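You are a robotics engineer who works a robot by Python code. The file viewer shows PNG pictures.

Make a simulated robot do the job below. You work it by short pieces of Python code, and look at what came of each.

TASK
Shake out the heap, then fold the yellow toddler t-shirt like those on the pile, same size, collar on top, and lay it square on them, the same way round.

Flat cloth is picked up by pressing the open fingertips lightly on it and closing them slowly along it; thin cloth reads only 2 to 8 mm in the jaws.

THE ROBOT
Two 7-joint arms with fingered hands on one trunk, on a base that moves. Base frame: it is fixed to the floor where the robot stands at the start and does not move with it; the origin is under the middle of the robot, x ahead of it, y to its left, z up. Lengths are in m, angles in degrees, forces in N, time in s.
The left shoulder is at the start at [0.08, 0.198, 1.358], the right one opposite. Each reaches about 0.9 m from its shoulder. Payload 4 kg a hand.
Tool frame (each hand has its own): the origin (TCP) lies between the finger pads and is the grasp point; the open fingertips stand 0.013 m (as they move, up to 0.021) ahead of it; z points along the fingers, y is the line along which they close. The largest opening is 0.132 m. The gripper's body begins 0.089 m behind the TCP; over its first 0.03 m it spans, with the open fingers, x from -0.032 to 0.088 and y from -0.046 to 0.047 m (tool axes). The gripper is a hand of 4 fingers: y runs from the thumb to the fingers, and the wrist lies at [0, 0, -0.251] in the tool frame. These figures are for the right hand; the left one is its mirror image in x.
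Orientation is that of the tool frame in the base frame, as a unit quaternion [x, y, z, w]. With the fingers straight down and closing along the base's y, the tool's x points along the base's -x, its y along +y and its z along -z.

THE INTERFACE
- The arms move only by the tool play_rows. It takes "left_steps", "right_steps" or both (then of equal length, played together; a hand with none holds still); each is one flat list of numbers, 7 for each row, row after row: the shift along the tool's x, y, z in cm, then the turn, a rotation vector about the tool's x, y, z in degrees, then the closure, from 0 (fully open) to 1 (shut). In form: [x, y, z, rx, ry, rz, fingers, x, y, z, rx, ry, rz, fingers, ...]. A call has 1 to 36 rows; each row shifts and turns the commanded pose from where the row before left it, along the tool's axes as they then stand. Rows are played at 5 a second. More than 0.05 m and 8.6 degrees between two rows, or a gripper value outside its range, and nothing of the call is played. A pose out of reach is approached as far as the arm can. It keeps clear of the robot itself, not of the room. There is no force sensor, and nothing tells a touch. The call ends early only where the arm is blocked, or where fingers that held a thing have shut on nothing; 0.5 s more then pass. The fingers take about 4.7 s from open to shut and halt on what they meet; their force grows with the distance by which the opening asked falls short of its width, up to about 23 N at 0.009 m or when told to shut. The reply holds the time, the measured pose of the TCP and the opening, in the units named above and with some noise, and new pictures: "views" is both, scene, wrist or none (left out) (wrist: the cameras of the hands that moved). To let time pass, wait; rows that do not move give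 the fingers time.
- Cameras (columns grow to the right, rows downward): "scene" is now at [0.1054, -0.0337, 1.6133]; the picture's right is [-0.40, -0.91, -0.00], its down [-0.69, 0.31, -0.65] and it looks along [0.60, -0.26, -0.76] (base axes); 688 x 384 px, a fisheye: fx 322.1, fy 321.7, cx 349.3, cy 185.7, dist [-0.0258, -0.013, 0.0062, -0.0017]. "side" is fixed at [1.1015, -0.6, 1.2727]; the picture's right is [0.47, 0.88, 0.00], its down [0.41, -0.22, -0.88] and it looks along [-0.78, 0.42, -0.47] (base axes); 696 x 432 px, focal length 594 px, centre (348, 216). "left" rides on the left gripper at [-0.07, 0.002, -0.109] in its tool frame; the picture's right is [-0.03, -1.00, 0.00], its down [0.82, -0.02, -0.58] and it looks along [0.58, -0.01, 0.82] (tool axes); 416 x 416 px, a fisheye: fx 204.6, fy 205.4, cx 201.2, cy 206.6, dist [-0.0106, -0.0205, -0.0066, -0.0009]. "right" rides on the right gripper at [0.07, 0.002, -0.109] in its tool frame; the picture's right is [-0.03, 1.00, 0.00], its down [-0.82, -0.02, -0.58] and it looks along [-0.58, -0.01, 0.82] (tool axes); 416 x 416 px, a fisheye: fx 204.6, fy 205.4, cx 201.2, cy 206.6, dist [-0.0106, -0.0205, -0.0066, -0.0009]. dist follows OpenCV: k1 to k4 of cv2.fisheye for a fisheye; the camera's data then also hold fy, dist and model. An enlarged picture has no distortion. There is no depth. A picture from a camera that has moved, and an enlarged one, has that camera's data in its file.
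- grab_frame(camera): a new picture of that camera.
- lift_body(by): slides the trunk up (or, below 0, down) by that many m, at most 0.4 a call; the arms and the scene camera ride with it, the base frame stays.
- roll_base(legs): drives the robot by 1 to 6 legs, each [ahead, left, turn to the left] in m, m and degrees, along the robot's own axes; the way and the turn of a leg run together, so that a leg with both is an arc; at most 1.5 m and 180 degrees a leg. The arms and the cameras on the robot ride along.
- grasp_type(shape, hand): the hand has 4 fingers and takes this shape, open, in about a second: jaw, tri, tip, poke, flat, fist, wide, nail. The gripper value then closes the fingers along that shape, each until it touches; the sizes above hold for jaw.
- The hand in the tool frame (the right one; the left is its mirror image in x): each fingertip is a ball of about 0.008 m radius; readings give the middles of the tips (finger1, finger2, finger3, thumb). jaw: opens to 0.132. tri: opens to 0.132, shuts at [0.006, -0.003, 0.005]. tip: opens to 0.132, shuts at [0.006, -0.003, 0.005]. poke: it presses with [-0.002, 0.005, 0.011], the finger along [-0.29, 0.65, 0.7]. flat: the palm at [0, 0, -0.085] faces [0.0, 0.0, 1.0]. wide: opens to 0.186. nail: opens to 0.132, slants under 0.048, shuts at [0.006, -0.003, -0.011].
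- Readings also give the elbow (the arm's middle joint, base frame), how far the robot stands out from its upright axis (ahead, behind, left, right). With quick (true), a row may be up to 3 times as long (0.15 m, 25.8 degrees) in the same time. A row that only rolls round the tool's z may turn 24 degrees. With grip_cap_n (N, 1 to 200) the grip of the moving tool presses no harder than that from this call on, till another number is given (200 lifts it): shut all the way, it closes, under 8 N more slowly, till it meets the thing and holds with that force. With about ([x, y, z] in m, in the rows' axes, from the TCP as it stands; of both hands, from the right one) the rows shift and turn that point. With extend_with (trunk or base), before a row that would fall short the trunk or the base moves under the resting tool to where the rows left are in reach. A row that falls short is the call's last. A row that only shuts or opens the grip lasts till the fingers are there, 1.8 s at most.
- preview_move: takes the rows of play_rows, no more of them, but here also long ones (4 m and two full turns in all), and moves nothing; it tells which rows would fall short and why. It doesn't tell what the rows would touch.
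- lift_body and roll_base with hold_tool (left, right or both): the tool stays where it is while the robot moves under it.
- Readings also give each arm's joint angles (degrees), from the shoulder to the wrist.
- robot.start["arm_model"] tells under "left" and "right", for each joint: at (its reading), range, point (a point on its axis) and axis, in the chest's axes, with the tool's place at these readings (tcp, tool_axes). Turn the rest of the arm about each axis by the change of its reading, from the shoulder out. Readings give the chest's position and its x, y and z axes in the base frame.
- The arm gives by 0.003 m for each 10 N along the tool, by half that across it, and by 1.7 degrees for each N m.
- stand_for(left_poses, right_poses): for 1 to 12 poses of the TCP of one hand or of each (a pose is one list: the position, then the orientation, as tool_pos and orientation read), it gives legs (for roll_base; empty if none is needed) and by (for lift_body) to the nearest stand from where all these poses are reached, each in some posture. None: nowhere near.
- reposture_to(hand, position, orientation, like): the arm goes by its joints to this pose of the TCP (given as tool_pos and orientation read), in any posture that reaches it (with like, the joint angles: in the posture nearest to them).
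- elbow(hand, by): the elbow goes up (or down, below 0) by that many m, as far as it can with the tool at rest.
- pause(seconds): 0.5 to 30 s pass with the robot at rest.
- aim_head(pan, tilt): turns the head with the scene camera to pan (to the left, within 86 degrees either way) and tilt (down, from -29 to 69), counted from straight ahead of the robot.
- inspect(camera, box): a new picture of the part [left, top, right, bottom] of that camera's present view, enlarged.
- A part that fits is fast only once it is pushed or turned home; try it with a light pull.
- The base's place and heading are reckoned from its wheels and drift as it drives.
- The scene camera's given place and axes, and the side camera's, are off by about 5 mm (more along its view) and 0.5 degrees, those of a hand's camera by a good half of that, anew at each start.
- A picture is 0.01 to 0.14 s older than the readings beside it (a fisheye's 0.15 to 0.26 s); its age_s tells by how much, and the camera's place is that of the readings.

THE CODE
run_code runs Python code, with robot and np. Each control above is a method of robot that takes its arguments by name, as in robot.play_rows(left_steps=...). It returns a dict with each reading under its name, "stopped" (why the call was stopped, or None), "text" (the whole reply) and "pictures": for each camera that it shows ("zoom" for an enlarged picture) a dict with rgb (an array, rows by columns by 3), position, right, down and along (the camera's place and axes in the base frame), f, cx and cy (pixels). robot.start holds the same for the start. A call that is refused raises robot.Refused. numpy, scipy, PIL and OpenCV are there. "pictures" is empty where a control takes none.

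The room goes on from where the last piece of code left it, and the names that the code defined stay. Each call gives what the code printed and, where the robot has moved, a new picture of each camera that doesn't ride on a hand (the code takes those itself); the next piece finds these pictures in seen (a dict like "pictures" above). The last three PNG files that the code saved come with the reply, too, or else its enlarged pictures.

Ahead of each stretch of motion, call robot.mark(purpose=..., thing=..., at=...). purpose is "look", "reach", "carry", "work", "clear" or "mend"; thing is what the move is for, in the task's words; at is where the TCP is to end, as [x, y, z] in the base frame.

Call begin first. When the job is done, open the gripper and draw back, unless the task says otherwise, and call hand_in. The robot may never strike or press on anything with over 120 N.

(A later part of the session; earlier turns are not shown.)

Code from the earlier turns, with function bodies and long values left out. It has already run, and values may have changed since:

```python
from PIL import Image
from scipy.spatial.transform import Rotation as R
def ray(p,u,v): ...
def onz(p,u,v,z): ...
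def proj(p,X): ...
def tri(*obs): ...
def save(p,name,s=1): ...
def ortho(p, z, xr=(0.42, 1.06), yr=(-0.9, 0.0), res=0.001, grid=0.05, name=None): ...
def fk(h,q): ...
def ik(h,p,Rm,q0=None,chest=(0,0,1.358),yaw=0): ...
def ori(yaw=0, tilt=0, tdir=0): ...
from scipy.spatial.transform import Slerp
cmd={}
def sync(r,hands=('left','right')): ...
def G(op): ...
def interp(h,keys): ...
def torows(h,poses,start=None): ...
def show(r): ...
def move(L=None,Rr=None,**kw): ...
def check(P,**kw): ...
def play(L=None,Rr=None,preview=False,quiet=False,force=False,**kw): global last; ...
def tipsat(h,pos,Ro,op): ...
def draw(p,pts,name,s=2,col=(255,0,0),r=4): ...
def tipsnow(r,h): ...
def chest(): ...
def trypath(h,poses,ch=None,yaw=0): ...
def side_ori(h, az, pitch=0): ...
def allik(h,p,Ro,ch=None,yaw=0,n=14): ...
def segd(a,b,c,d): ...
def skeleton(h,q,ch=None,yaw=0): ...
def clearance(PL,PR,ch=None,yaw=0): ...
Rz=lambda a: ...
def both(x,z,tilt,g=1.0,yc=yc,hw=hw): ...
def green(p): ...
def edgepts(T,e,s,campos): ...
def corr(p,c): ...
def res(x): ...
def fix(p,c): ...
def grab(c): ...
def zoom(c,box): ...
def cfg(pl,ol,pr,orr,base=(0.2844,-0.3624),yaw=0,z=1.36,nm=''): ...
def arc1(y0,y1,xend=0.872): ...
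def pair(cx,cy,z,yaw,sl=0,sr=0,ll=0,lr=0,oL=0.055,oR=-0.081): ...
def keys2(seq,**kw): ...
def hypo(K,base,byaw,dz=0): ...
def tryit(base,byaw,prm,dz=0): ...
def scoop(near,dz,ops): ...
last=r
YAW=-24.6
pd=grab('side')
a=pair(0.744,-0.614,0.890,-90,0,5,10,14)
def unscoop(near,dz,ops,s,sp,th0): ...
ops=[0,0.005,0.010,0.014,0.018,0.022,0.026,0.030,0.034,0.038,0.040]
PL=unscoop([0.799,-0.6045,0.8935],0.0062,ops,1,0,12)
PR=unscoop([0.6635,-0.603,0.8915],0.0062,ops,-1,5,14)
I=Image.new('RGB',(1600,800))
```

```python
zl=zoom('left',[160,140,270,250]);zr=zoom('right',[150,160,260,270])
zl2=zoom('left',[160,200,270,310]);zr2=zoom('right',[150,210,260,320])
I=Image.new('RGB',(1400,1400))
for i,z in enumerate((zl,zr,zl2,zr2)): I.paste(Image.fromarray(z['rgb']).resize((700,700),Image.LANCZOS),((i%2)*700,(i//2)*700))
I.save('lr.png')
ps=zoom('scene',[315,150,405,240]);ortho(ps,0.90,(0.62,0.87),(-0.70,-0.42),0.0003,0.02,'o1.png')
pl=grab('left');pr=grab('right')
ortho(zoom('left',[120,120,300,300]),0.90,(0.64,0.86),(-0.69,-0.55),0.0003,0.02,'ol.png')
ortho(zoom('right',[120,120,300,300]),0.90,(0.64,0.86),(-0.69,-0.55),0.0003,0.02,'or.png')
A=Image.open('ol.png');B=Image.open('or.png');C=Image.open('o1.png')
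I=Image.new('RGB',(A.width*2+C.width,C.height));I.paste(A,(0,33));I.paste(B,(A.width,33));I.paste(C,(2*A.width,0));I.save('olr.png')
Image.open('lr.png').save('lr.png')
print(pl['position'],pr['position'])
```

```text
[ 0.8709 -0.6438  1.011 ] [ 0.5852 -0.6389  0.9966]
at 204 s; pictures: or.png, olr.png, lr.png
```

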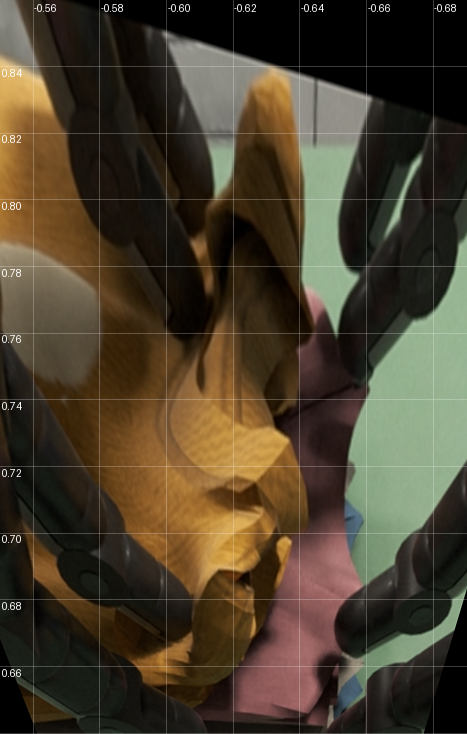

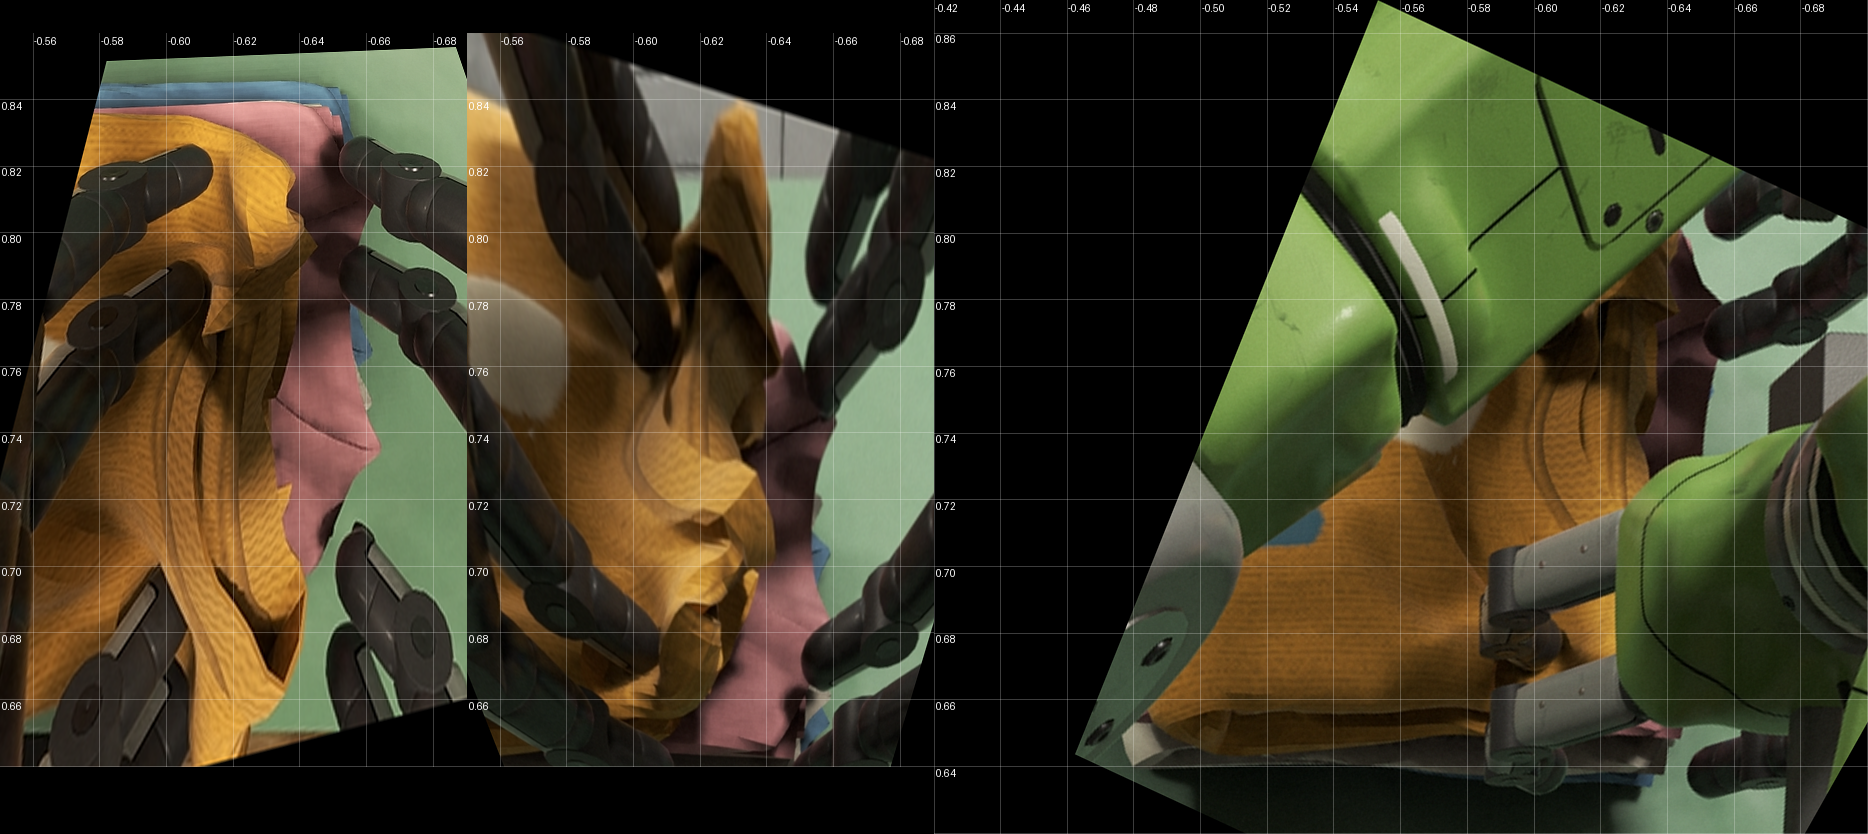

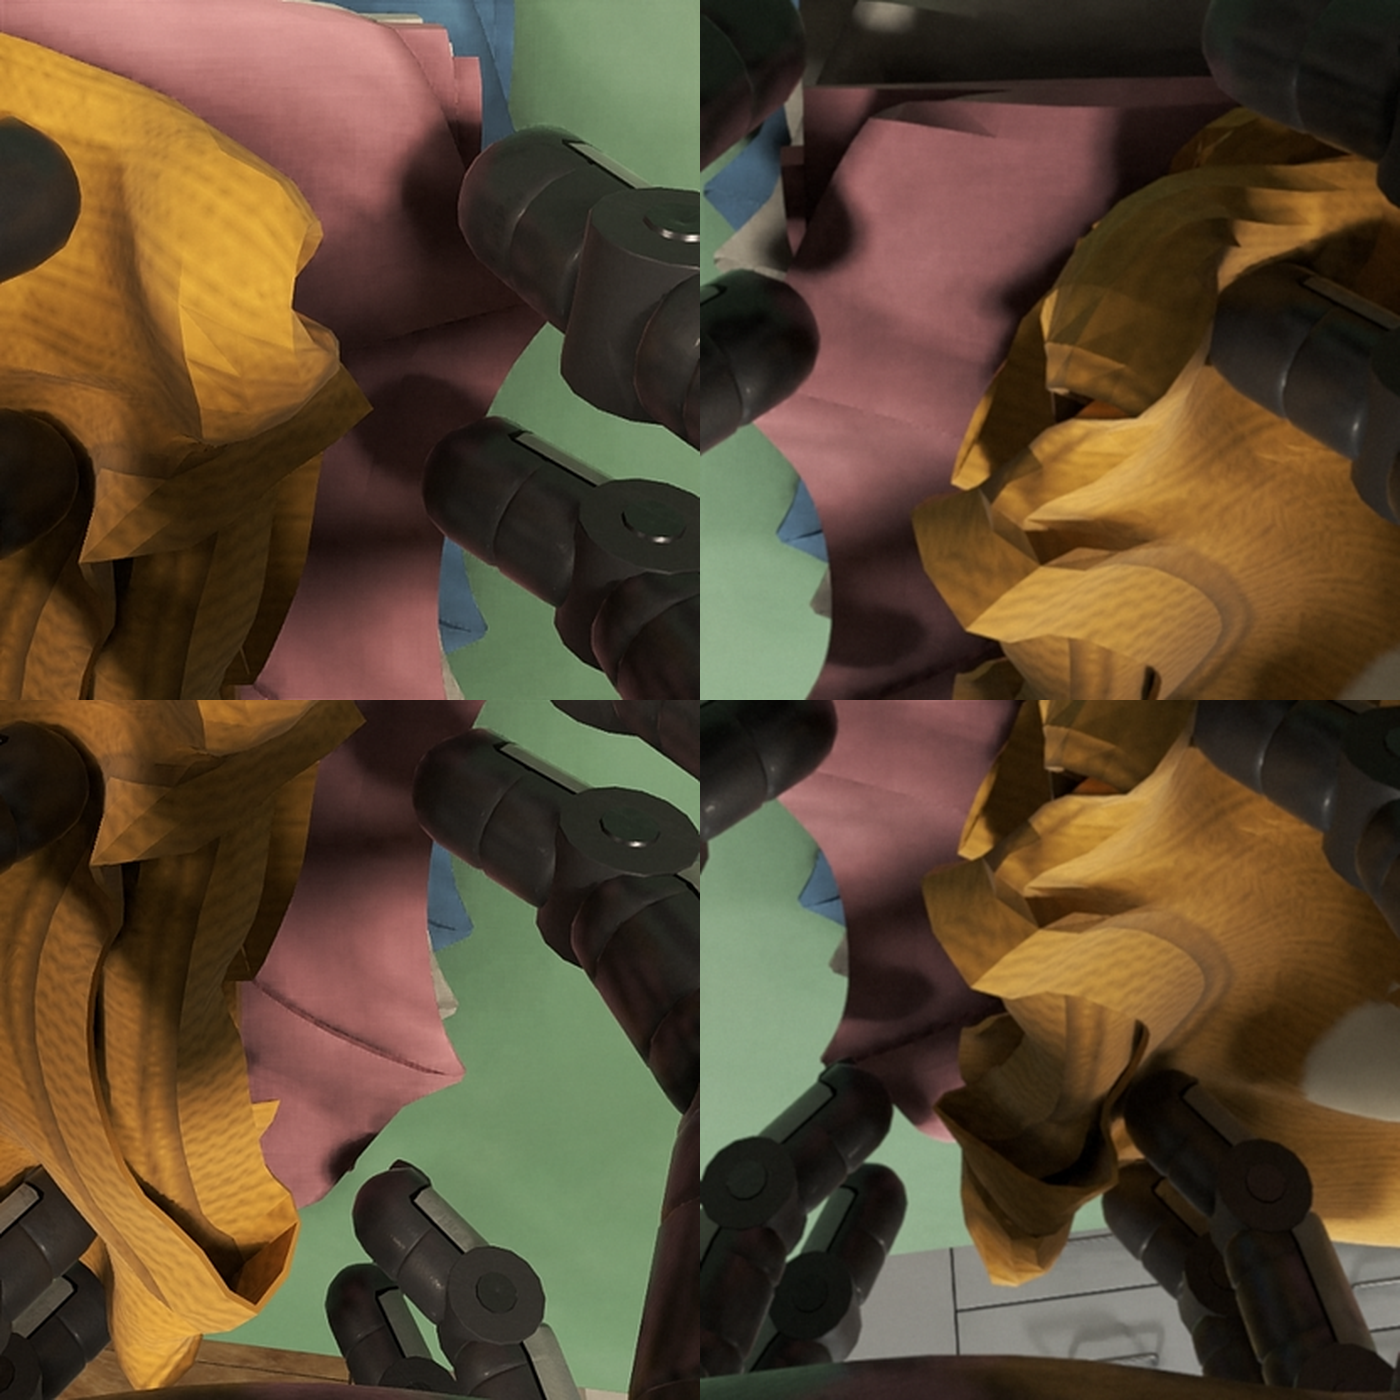

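```python
robot.mark(purpose='clear',thing='folded yellow t-shirt on the pile',at=[0.799,-0.645,0.922])
L0p=cmd['left'][0].copy();R0p=cmd['right'][0].copy()
KL=[(2,L0p+[0,-0.002,0.010]),(5,L0p+[0,-0.012,0.026])];KR=[(2,R0p+[0,-0.002,0.010]),(5,R0p+[0,-0.013,0.027])]
r=move(KL,KR)
print(tipsnow(last,'left'),tipsnow(last,'right'))
def lookpile():
    global ps,pl,pr,pd
    pl=zoom('left',[100,120,290,310]);pr=zoom('right',[120,130,310,320])
    ps=zoom('scene',[310,150,410,250]);save(ps,'zs.png',1.2)
    I=Image.new('RGB',(1600,800));I.paste(Image.fromarray(pl['rgb']).resize((800,800),Image.LANCZOS),(0,0));I.paste(Image.fromarray(pr['rgb']).resize((800,800),Image.LANCZOS),(800,0));I.save('lr.png')
    ims=[]
    for p in (pl,pr):
        ortho(p,0.90,(0.64,0.86),(-0.69,-0.55),0.0003,0.02,'/tmp/t.png');ims.append(Image.open('/tmp/t.png').copy())
    ortho(ps,0.90,(0.64,0.86),(-0.69,-0.45),0.0003,0.02,'/tmp/t.png');ims.append(Image.open('/tmp/t.png').copy())
    I=Image.new('RGB',(sum(i.width for i in ims),ims[0].height));x=0
    for i in ims: I.paste(i,(x,0));x+=i.width
    I.save('olr.png')
    Image.open('zs.png').save('zs.png');Image.open('lr.png').save('lr.png')
lookpile()
```

```text
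t 206.2 stopped None
left [ 0.8001 -0.6456  0.9211] err [ 1.1    -0.7186 -0.2693] ang 0.3 open 0.0393 tip low z [0.9113 0.9111 0.9048 0.9039] q [-27.5, 19.5, 43.1, 37.5, 126.7, 133.0, -87.8] elbow [0.609, -0.431, 1.154]
right [ 0.6641 -0.6434  0.9199] err [ 0.7629  0.9814 -0.4621] ang 0.2 open 0.0393 tip low z [0.9085 0.911  0.9055 0.9018] q [-15.3, -32.2, 67.6, 74.5, 137.2, 134.5, 32.5] elbow [0.346, -0.621, 1.099]
chest [0.3205, -0.4038, 1.3572]
[[ 0.8184 -0.6172  0.9193]
 [ 0.7826 -0.6176  0.9191]
 [ 0.7821 -0.6727  0.9128]
 [ 0.8187 -0.6726  0.9119]] [[ 0.6459 -0.6154  0.9165]
 [ 0.6821 -0.6151  0.919 ]
 [ 0.6833 -0.671   0.9135]
 [ 0.6471 -0.6714  0.9098]]
at 206 s; pictures: scene, side, olr.png, zs.png, lr.png
```

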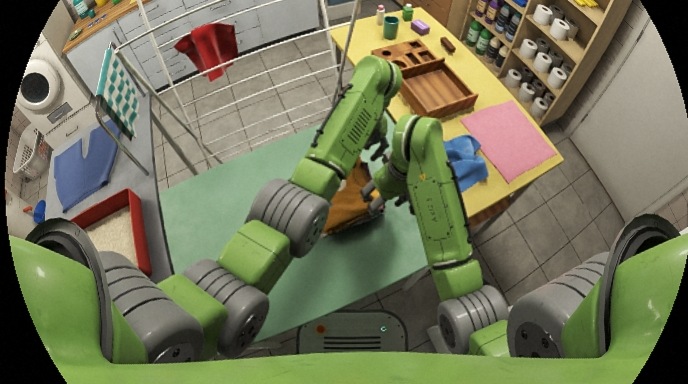

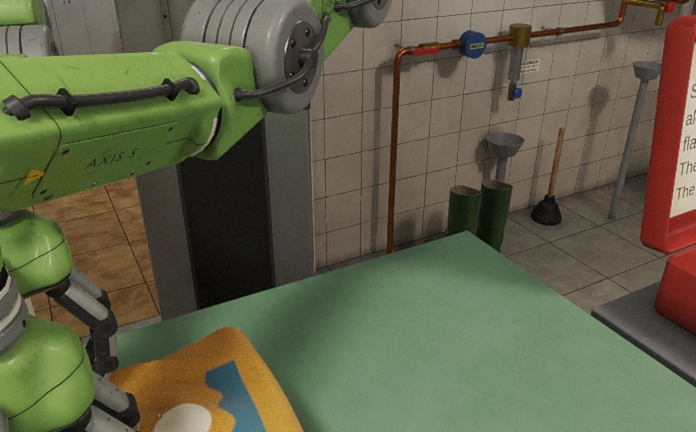

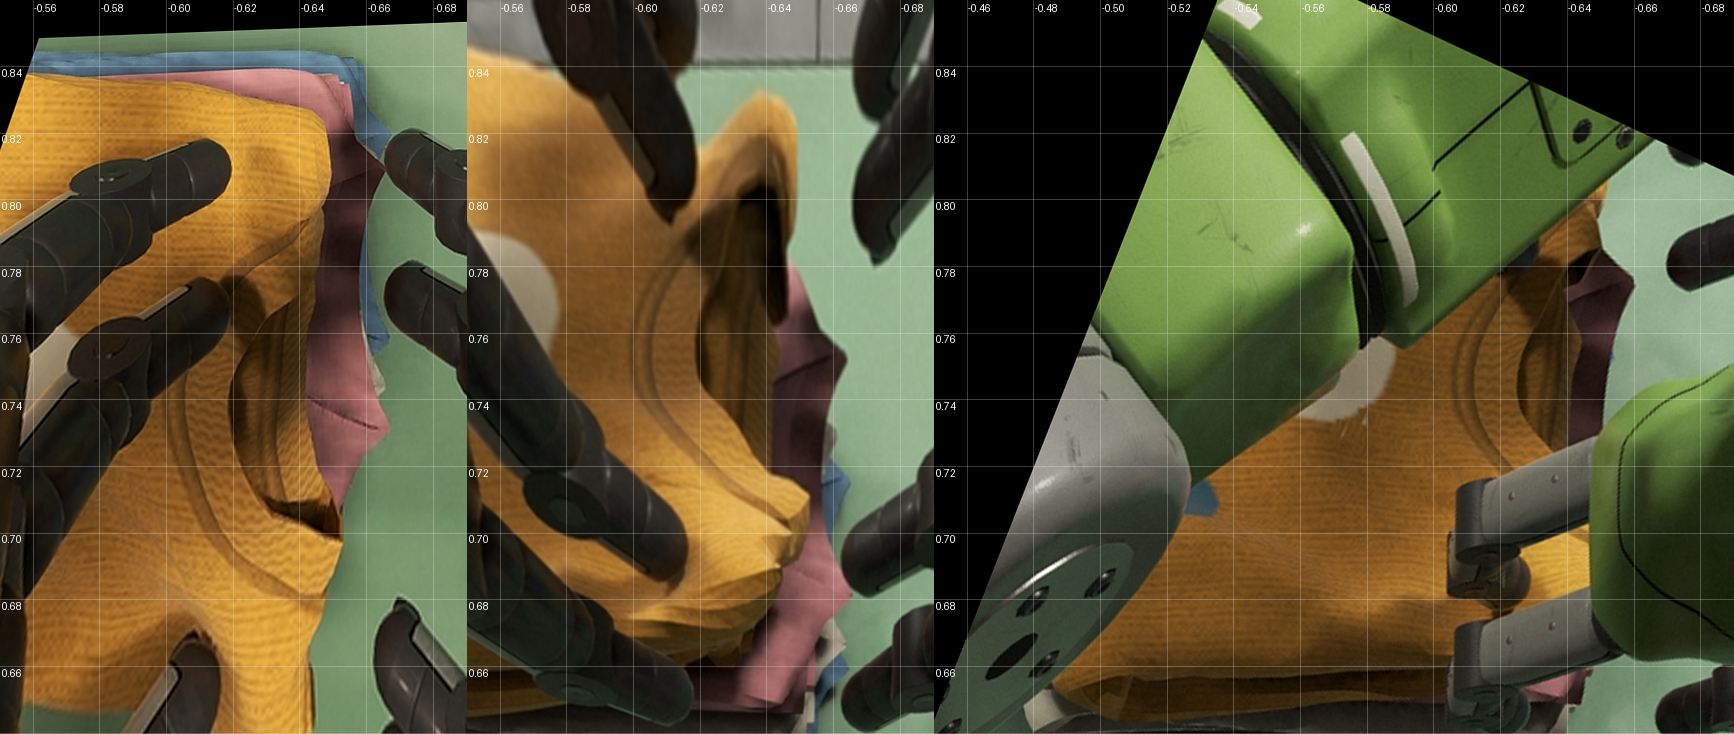

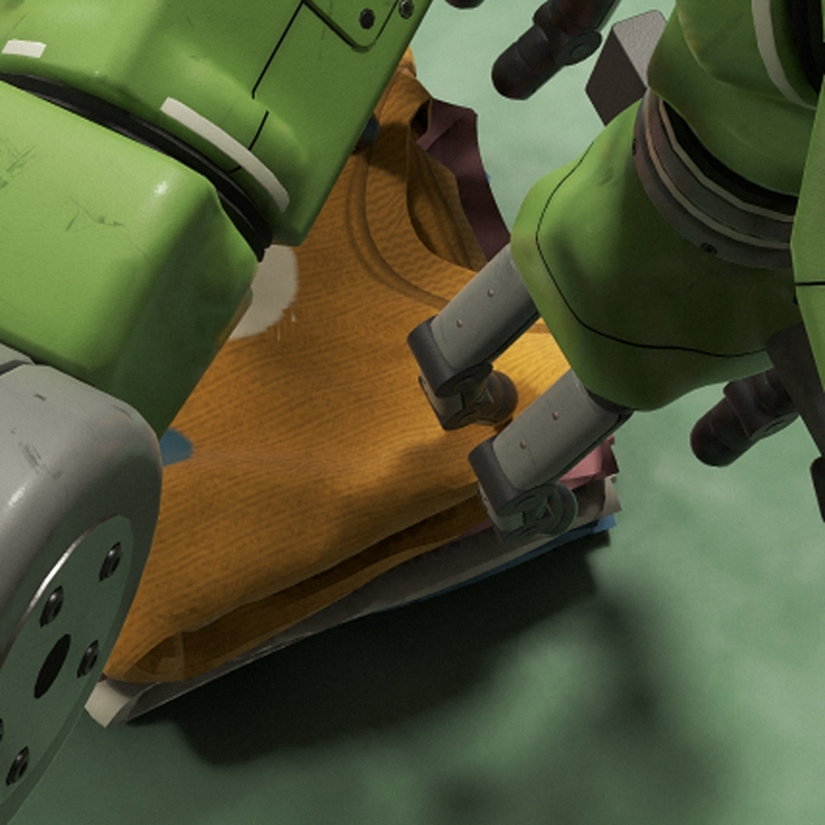

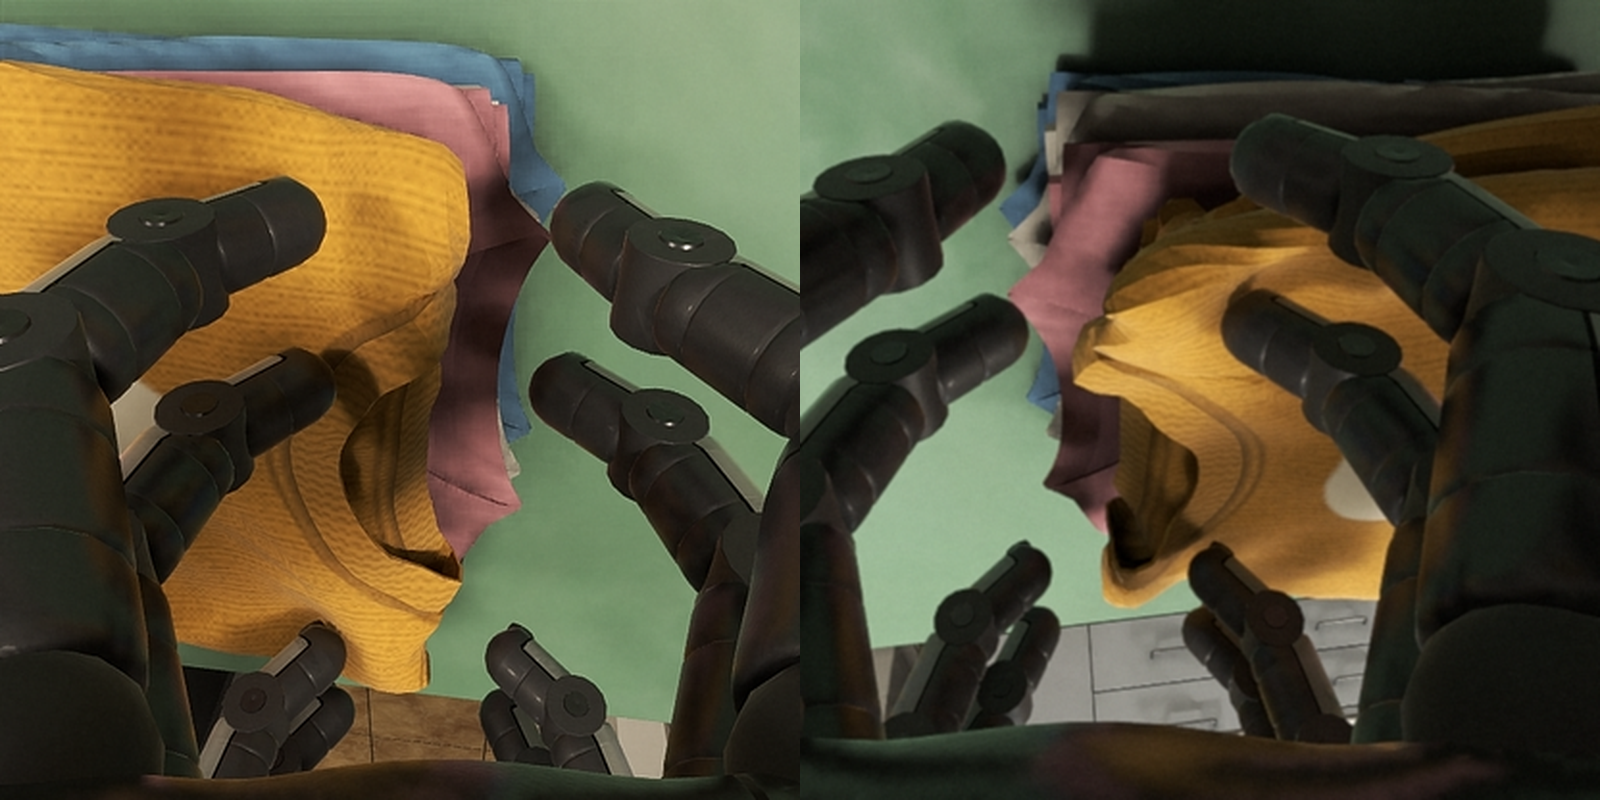

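```python
zr=zoom('right',[165,140,265,240]);a=np.clip((zr['rgb']/255.)**0.6*255,0,255).astype(np.uint8)
zs=zoom('scene',[340,165,400,225]);b=np.clip((zs['rgb']/255.)**0.7*255,0,255).astype(np.uint8)
I=Image.new('RGB',(1600,800));I.paste(Image.fromarray(a).resize((800,800),Image.LANCZOS),(0,0));I.paste(Image.fromarray(b).resize((800,800),Image.LANCZOS),(800,0));I.save('lr.png')
zr=zoom('right',[230,130,330,230]);a=np.clip((zr['rgb']/255.)**0.6*255,0,255).astype(np.uint8)
zl=zoom('left',[50,100,200,250]);
I=Image.new('RGB',(1600,800));I.paste(Image.fromarray(a).resize((800,800),Image.LANCZOS),(0,0));I.paste(Image.fromarray(zl['rgb']).resize((800,800),Image.LANCZOS),(800,0));I.save('lr2.png')
```

```text
at 206 s; pictures: lr.png, lr2.png
```

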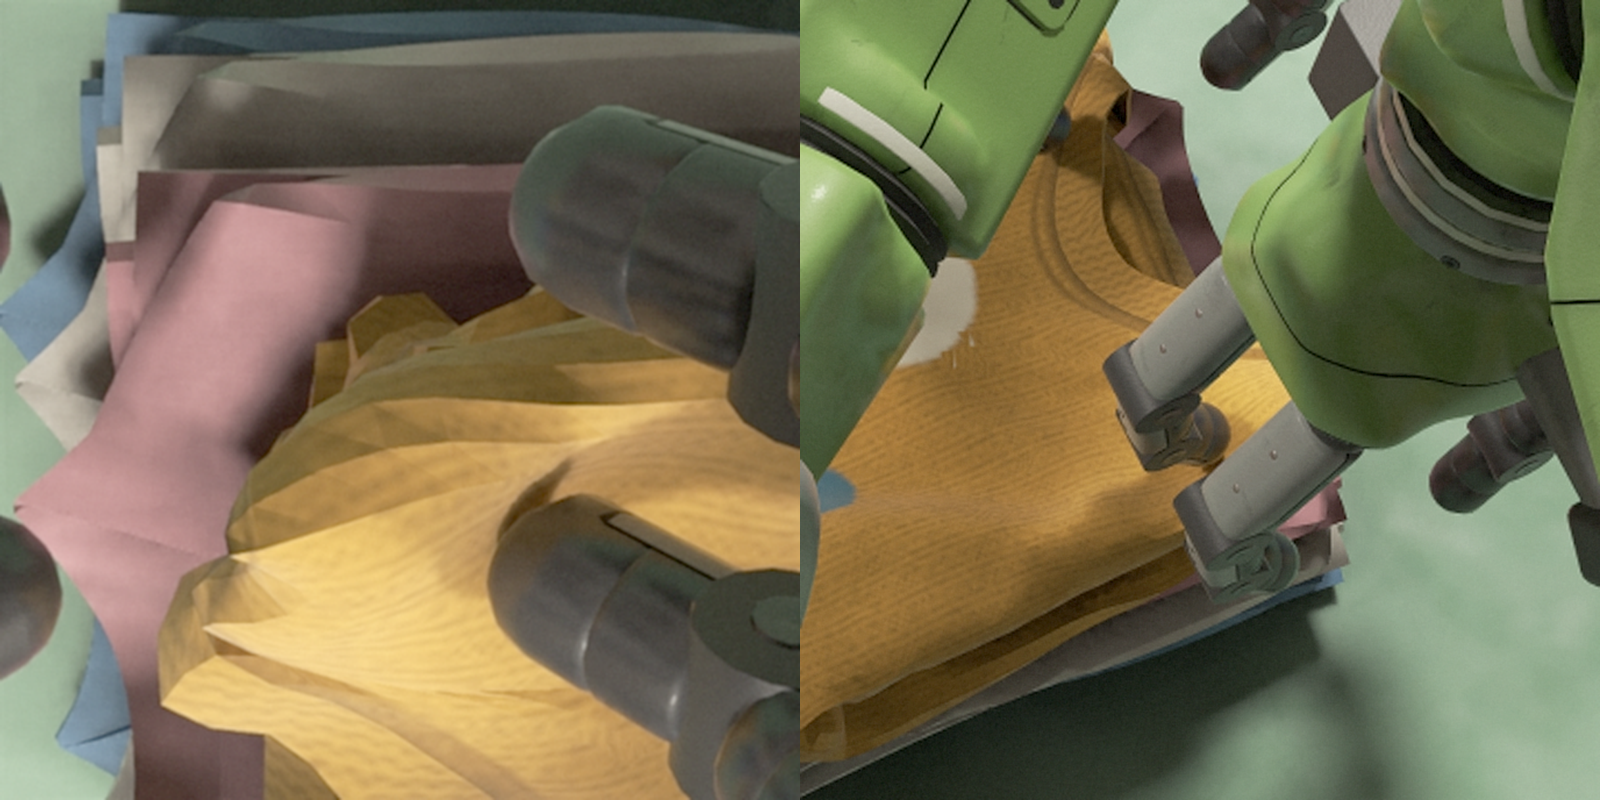

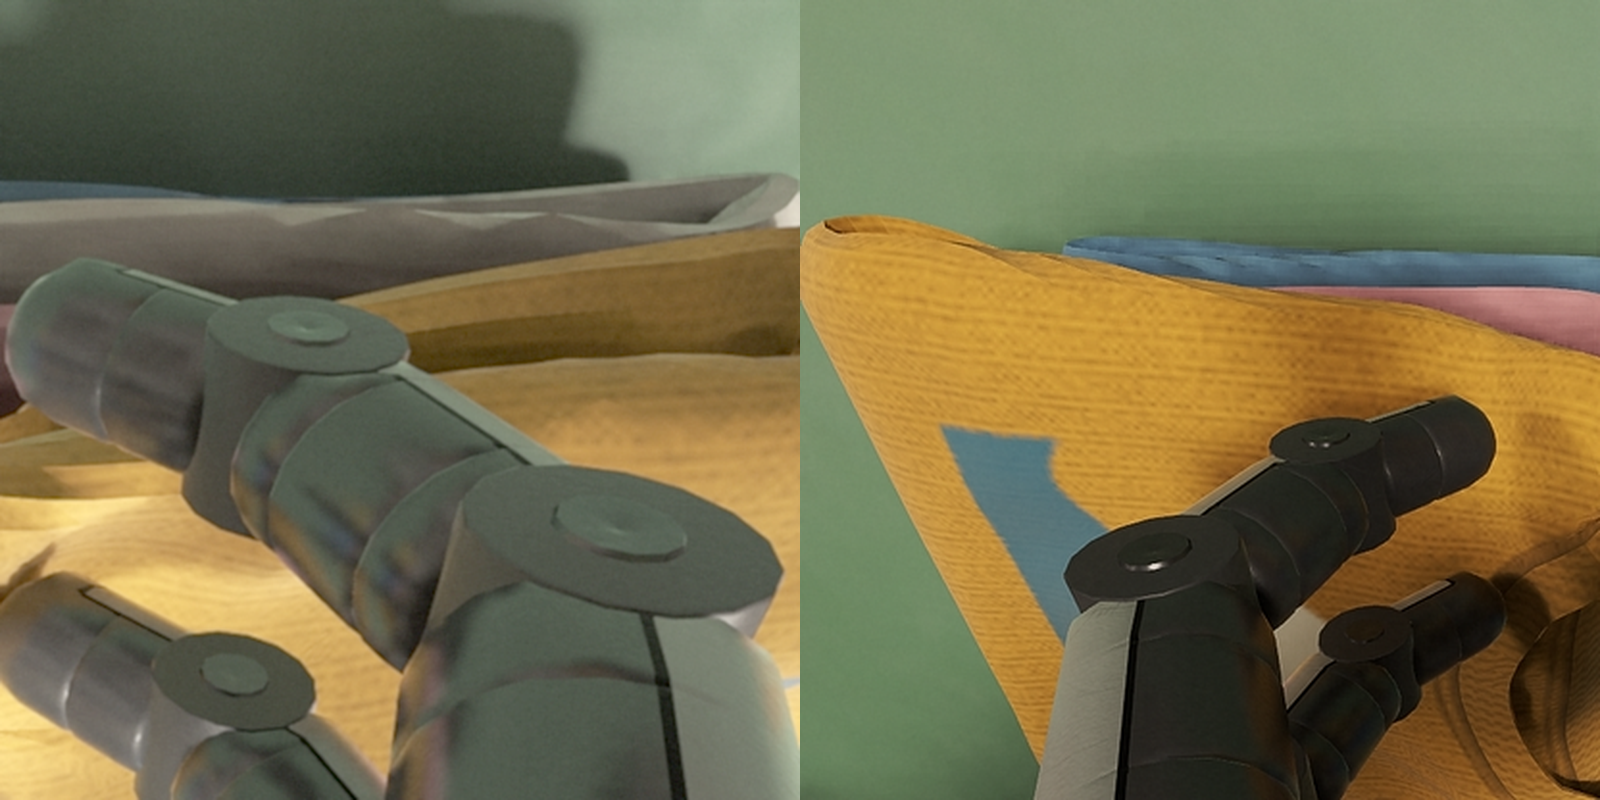

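```python
robot.mark(purpose='work',thing='smooth the shoulders of the folded yellow t-shirt',at=[0.801,-0.655,0.897])
L1p=cmd['left'][0].copy();R1p=cmd['right'][0].copy()
KL=[(2,L1p+[0.0005,-0.005,-0.008]),(5,L1p+[0.002,-0.011,-0.024]),(6,L1p+[0.002,-0.011,-0.0245]),(9,L1p+[0.002,-0.014,-0.004]),(12,L1p+[0.002,-0.014,0.030])]
KR=[(2,R1p+[-0.001,-0.005,-0.008]),(5,R1p+[-0.004,-0.012,-0.024]),(6,R1p+[-0.004,-0.012,-0.0245]),(9,R1p+[-0.005,-0.016,-0.004]),(12,R1p+[-0.010,-0.018,0.030])]
r=move(KL,KR)
lookpile()
```

```text
t 209.1 stopped None
left [ 0.8019 -0.6584  0.9507] err [ 0.9     0.4814 -0.6693] ang 0.3 open 0.0393 tip low z [0.9409 0.9407 0.9344 0.9335] q [-28.2, 22.7, 45.0, 34.4, 124.1, 136.8, -89.8] elbow [0.615, -0.442, 1.1721]
right [ 0.6539 -0.6616  0.9498] err [ 0.5629  0.7814 -0.5621] ang 0.2 open 0.0393 tip low z [0.9384 0.941  0.9355 0.9316] q [-11.9, -35.5, 74.2, 74.6, 132.6, 141.4, 24.6] elbow [0.343, -0.623, 1.112]
chest [0.3202, -0.4037, 1.3572]
at 209 s; pictures: scene, side, olr.png, zs.png, lr.png
```

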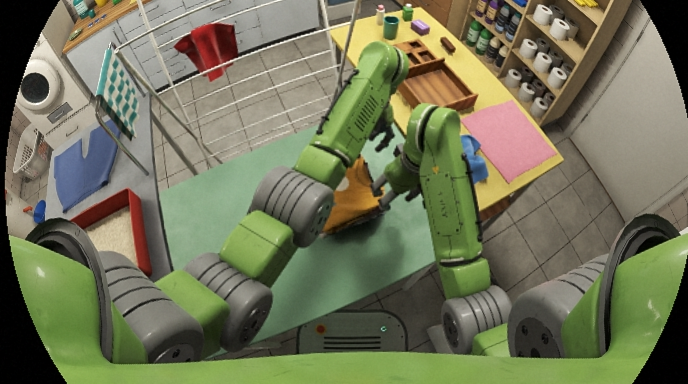

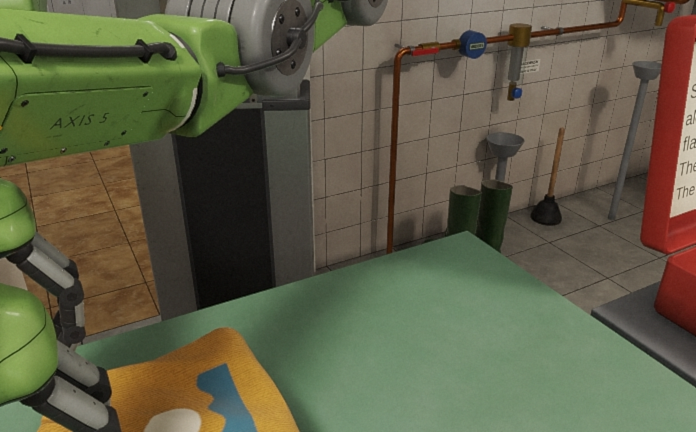

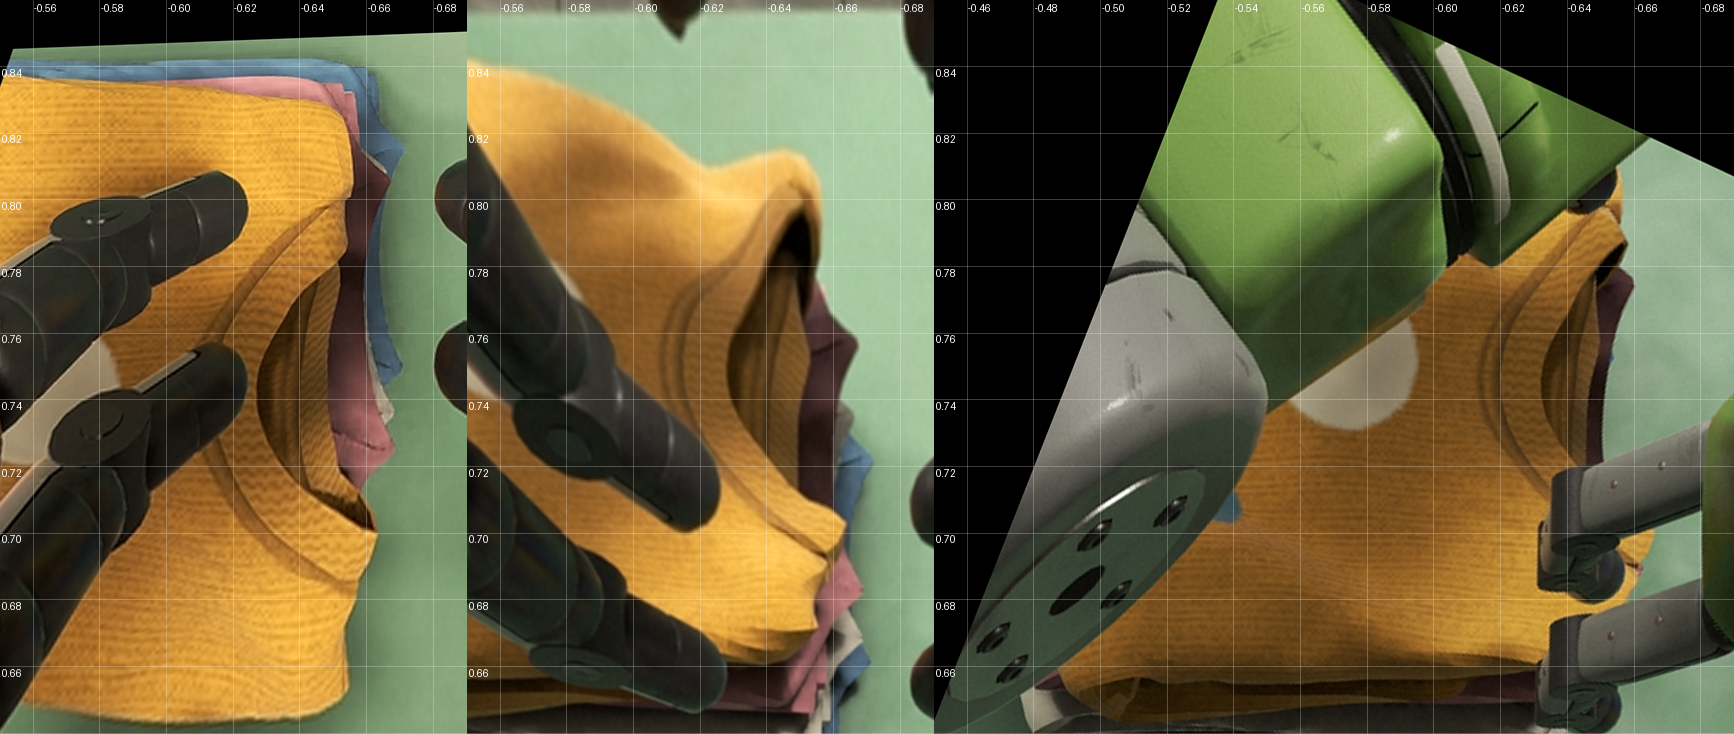

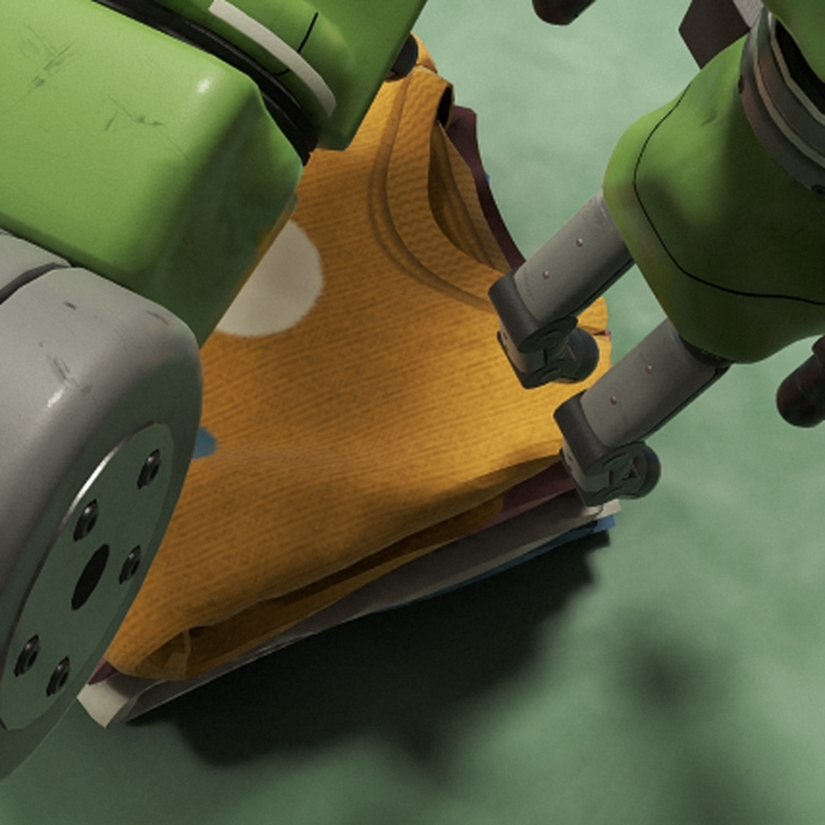

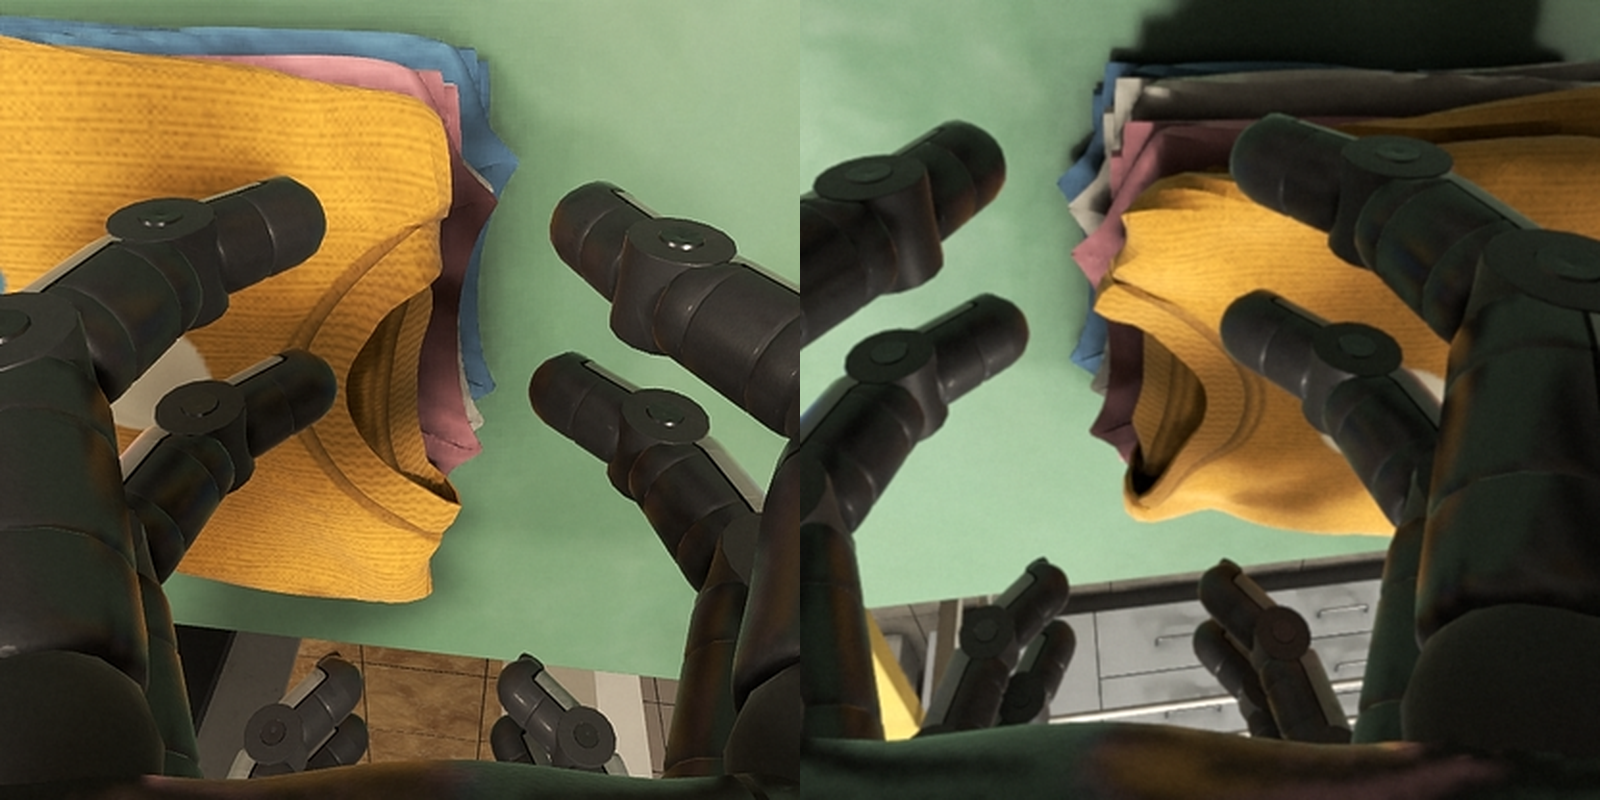

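```python
oL=R.from_euler('z',-45,degrees=True)*ori(90,-12,180)
oR=R.from_euler('z',-85,degrees=True)*R.from_euler('x',20,degrees=True)*ori(90,-4,180)
KL=[(4,[0.802,-0.62,1.00],None,G(0.06)),(14,[0.78,-0.30,1.04],oL,G(0.11))]
KL[0]=(4,[0.802,-0.62,1.00],Slerp([0,1],R.concatenate([cmd['left'][1],oL]))(0.25),G(0.06))
KR=[(4,[0.645,-0.68,0.99],Slerp([0,1],R.concatenate([cmd['right'][1],oR]))(0.3),G(0.06)),(14,[0.60,-0.76,1.04],oR,G(0.11))]
PL=interp('left',KL);PR=interp('right',KR)
ok=play(PL,PR,preview=True);clearance(PL,PR,yaw=YAW)
w,q=trypath('right',PR,yaw=YAW);print([ [np.round(s[0],2).tolist() for s in skeleton('right',x,None,YAW)[1:3]] for x in q[[0,6,13]]])
w,q=trypath('left',PL,yaw=YAW);print([ [np.round(s[0],2).tolist() for s in skeleton('left',x,None,YAW)[1:3]] for x in q[[0,6,13]]])
```

```text
left max step 4.67 3.63
right max step 1.21 1.37
left hand would fall short: row 13, 14 (row 13: the arm would meet the robot's body; short by 0.033 m and 3.0 degrees; the last pose is in reach with the trunk moved by 0.05 m; with extend_with the robot looks for a place from which the rows are in reach)
left fingertips at the last pose, as now bent (base frame): [[0.775, -0.268, 1.029], [0.75, -0.294, 1.029], [0.788, -0.333, 1.04], [0.815, -0.307, 1.039]]
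right fingertips at the last pose, as now bent (base frame): [[0.584, -0.733, 1.027], [0.617, -0.73, 1.039], [0.621, -0.786, 1.043], [0.587, -0.789, 1.03]]
ik err 0.0 0.0 q [  23.  -52.   89.   88.  122.  156. -106.] [  9. -53.  81.  98. 138. 137.   5.] clear [0.03 0.04 0.05 0.07 0.09 0.1  0.12 0.15 0.18 0.21 0.25 0.26 0.23 0.2 ]
[[[0.34, -0.62, 1.12], [0.63, -0.69, 1.21]], [[0.32, -0.62, 1.13], [0.58, -0.71, 1.26]], [[0.29, -0.6, 1.13], [0.51, -0.75, 1.28]]]
[[[0.61, -0.44, 1.17], [0.8, -0.68, 1.22]], [[0.58, -0.36, 1.16], [0.79, -0.55, 1.27]], [[0.47, -0.26, 1.14], [0.74, -0.26, 1.29]]]
at 209 s; pictures: scene, side
```

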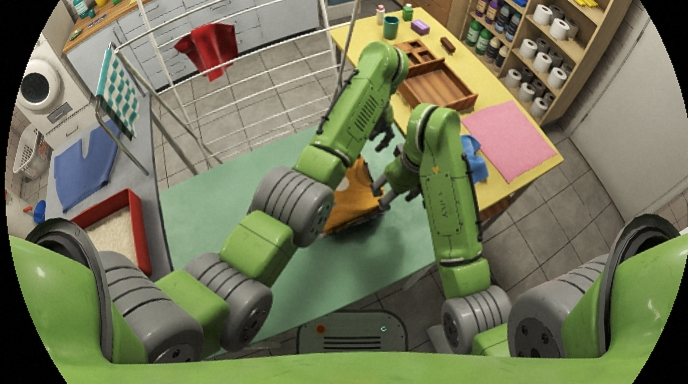

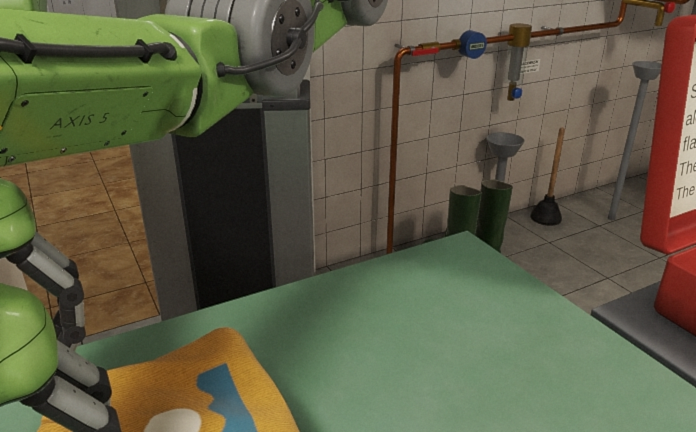

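```python
KL[1]=(15,[0.86,-0.32,1.03],oL,G(0.11));KR[1]=(15,[0.635,-0.775,1.04],oR,G(0.11))
PL=interp('left',KL);PR=interp('right',KR)
clearance(PL,PR,yaw=YAW)
robot.mark(purpose='clear',thing='hands away from the pile',at=[0.86,-0.32,1.03])
r=play(PL,PR)
ps=zoom('scene',[300,140,410,250]);pd=zoom('side',[20,280,330,432])
save(ps,'zs.png',1.3)
ortho(ps,0.905,(0.62,0.87),(-0.70,-0.44),0.0003,0.02,'o1.png')
save(pd,'zd.png',1.8)
```

```text
ik err 0.0 0.0 q [  20.  -28.   81.   71.  125.  152. -100.] [  8. -44.  82.  88. 138. 137.   6.] clear [0.03 0.04 0.06 0.07 0.08 0.1  0.12 0.14 0.17 0.2  0.24 0.27 0.26 0.25
 0.24]
t 213.5 stopped None
left [ 0.8606 -0.32    1.029 ] err [ 0.6  0.  -1. ] ang 0.3 open 0.11 tip low z [1.0017 1.0022 1.0279 1.028 ] q [20.2, -30.3, 85.6, 67.2, 127.4, 149.2, -98.0] elbow [0.547, -0.261, 1.142]
right [ 0.6353 -0.7736  1.0397] err [ 0.3  1.4 -0.3] ang 0.3 open 0.1091 tip low z [1.0153 1.0276 1.0364 1.0243] q [7.1, -41.7, 79.0, 90.9, 134.1, 141.0, 3.5] elbow [0.325, -0.625, 1.116]
chest [0.3199, -0.4022, 1.3527]
at 214 s; pictures: scene, side, zs.png, o1.png, zd.png
```

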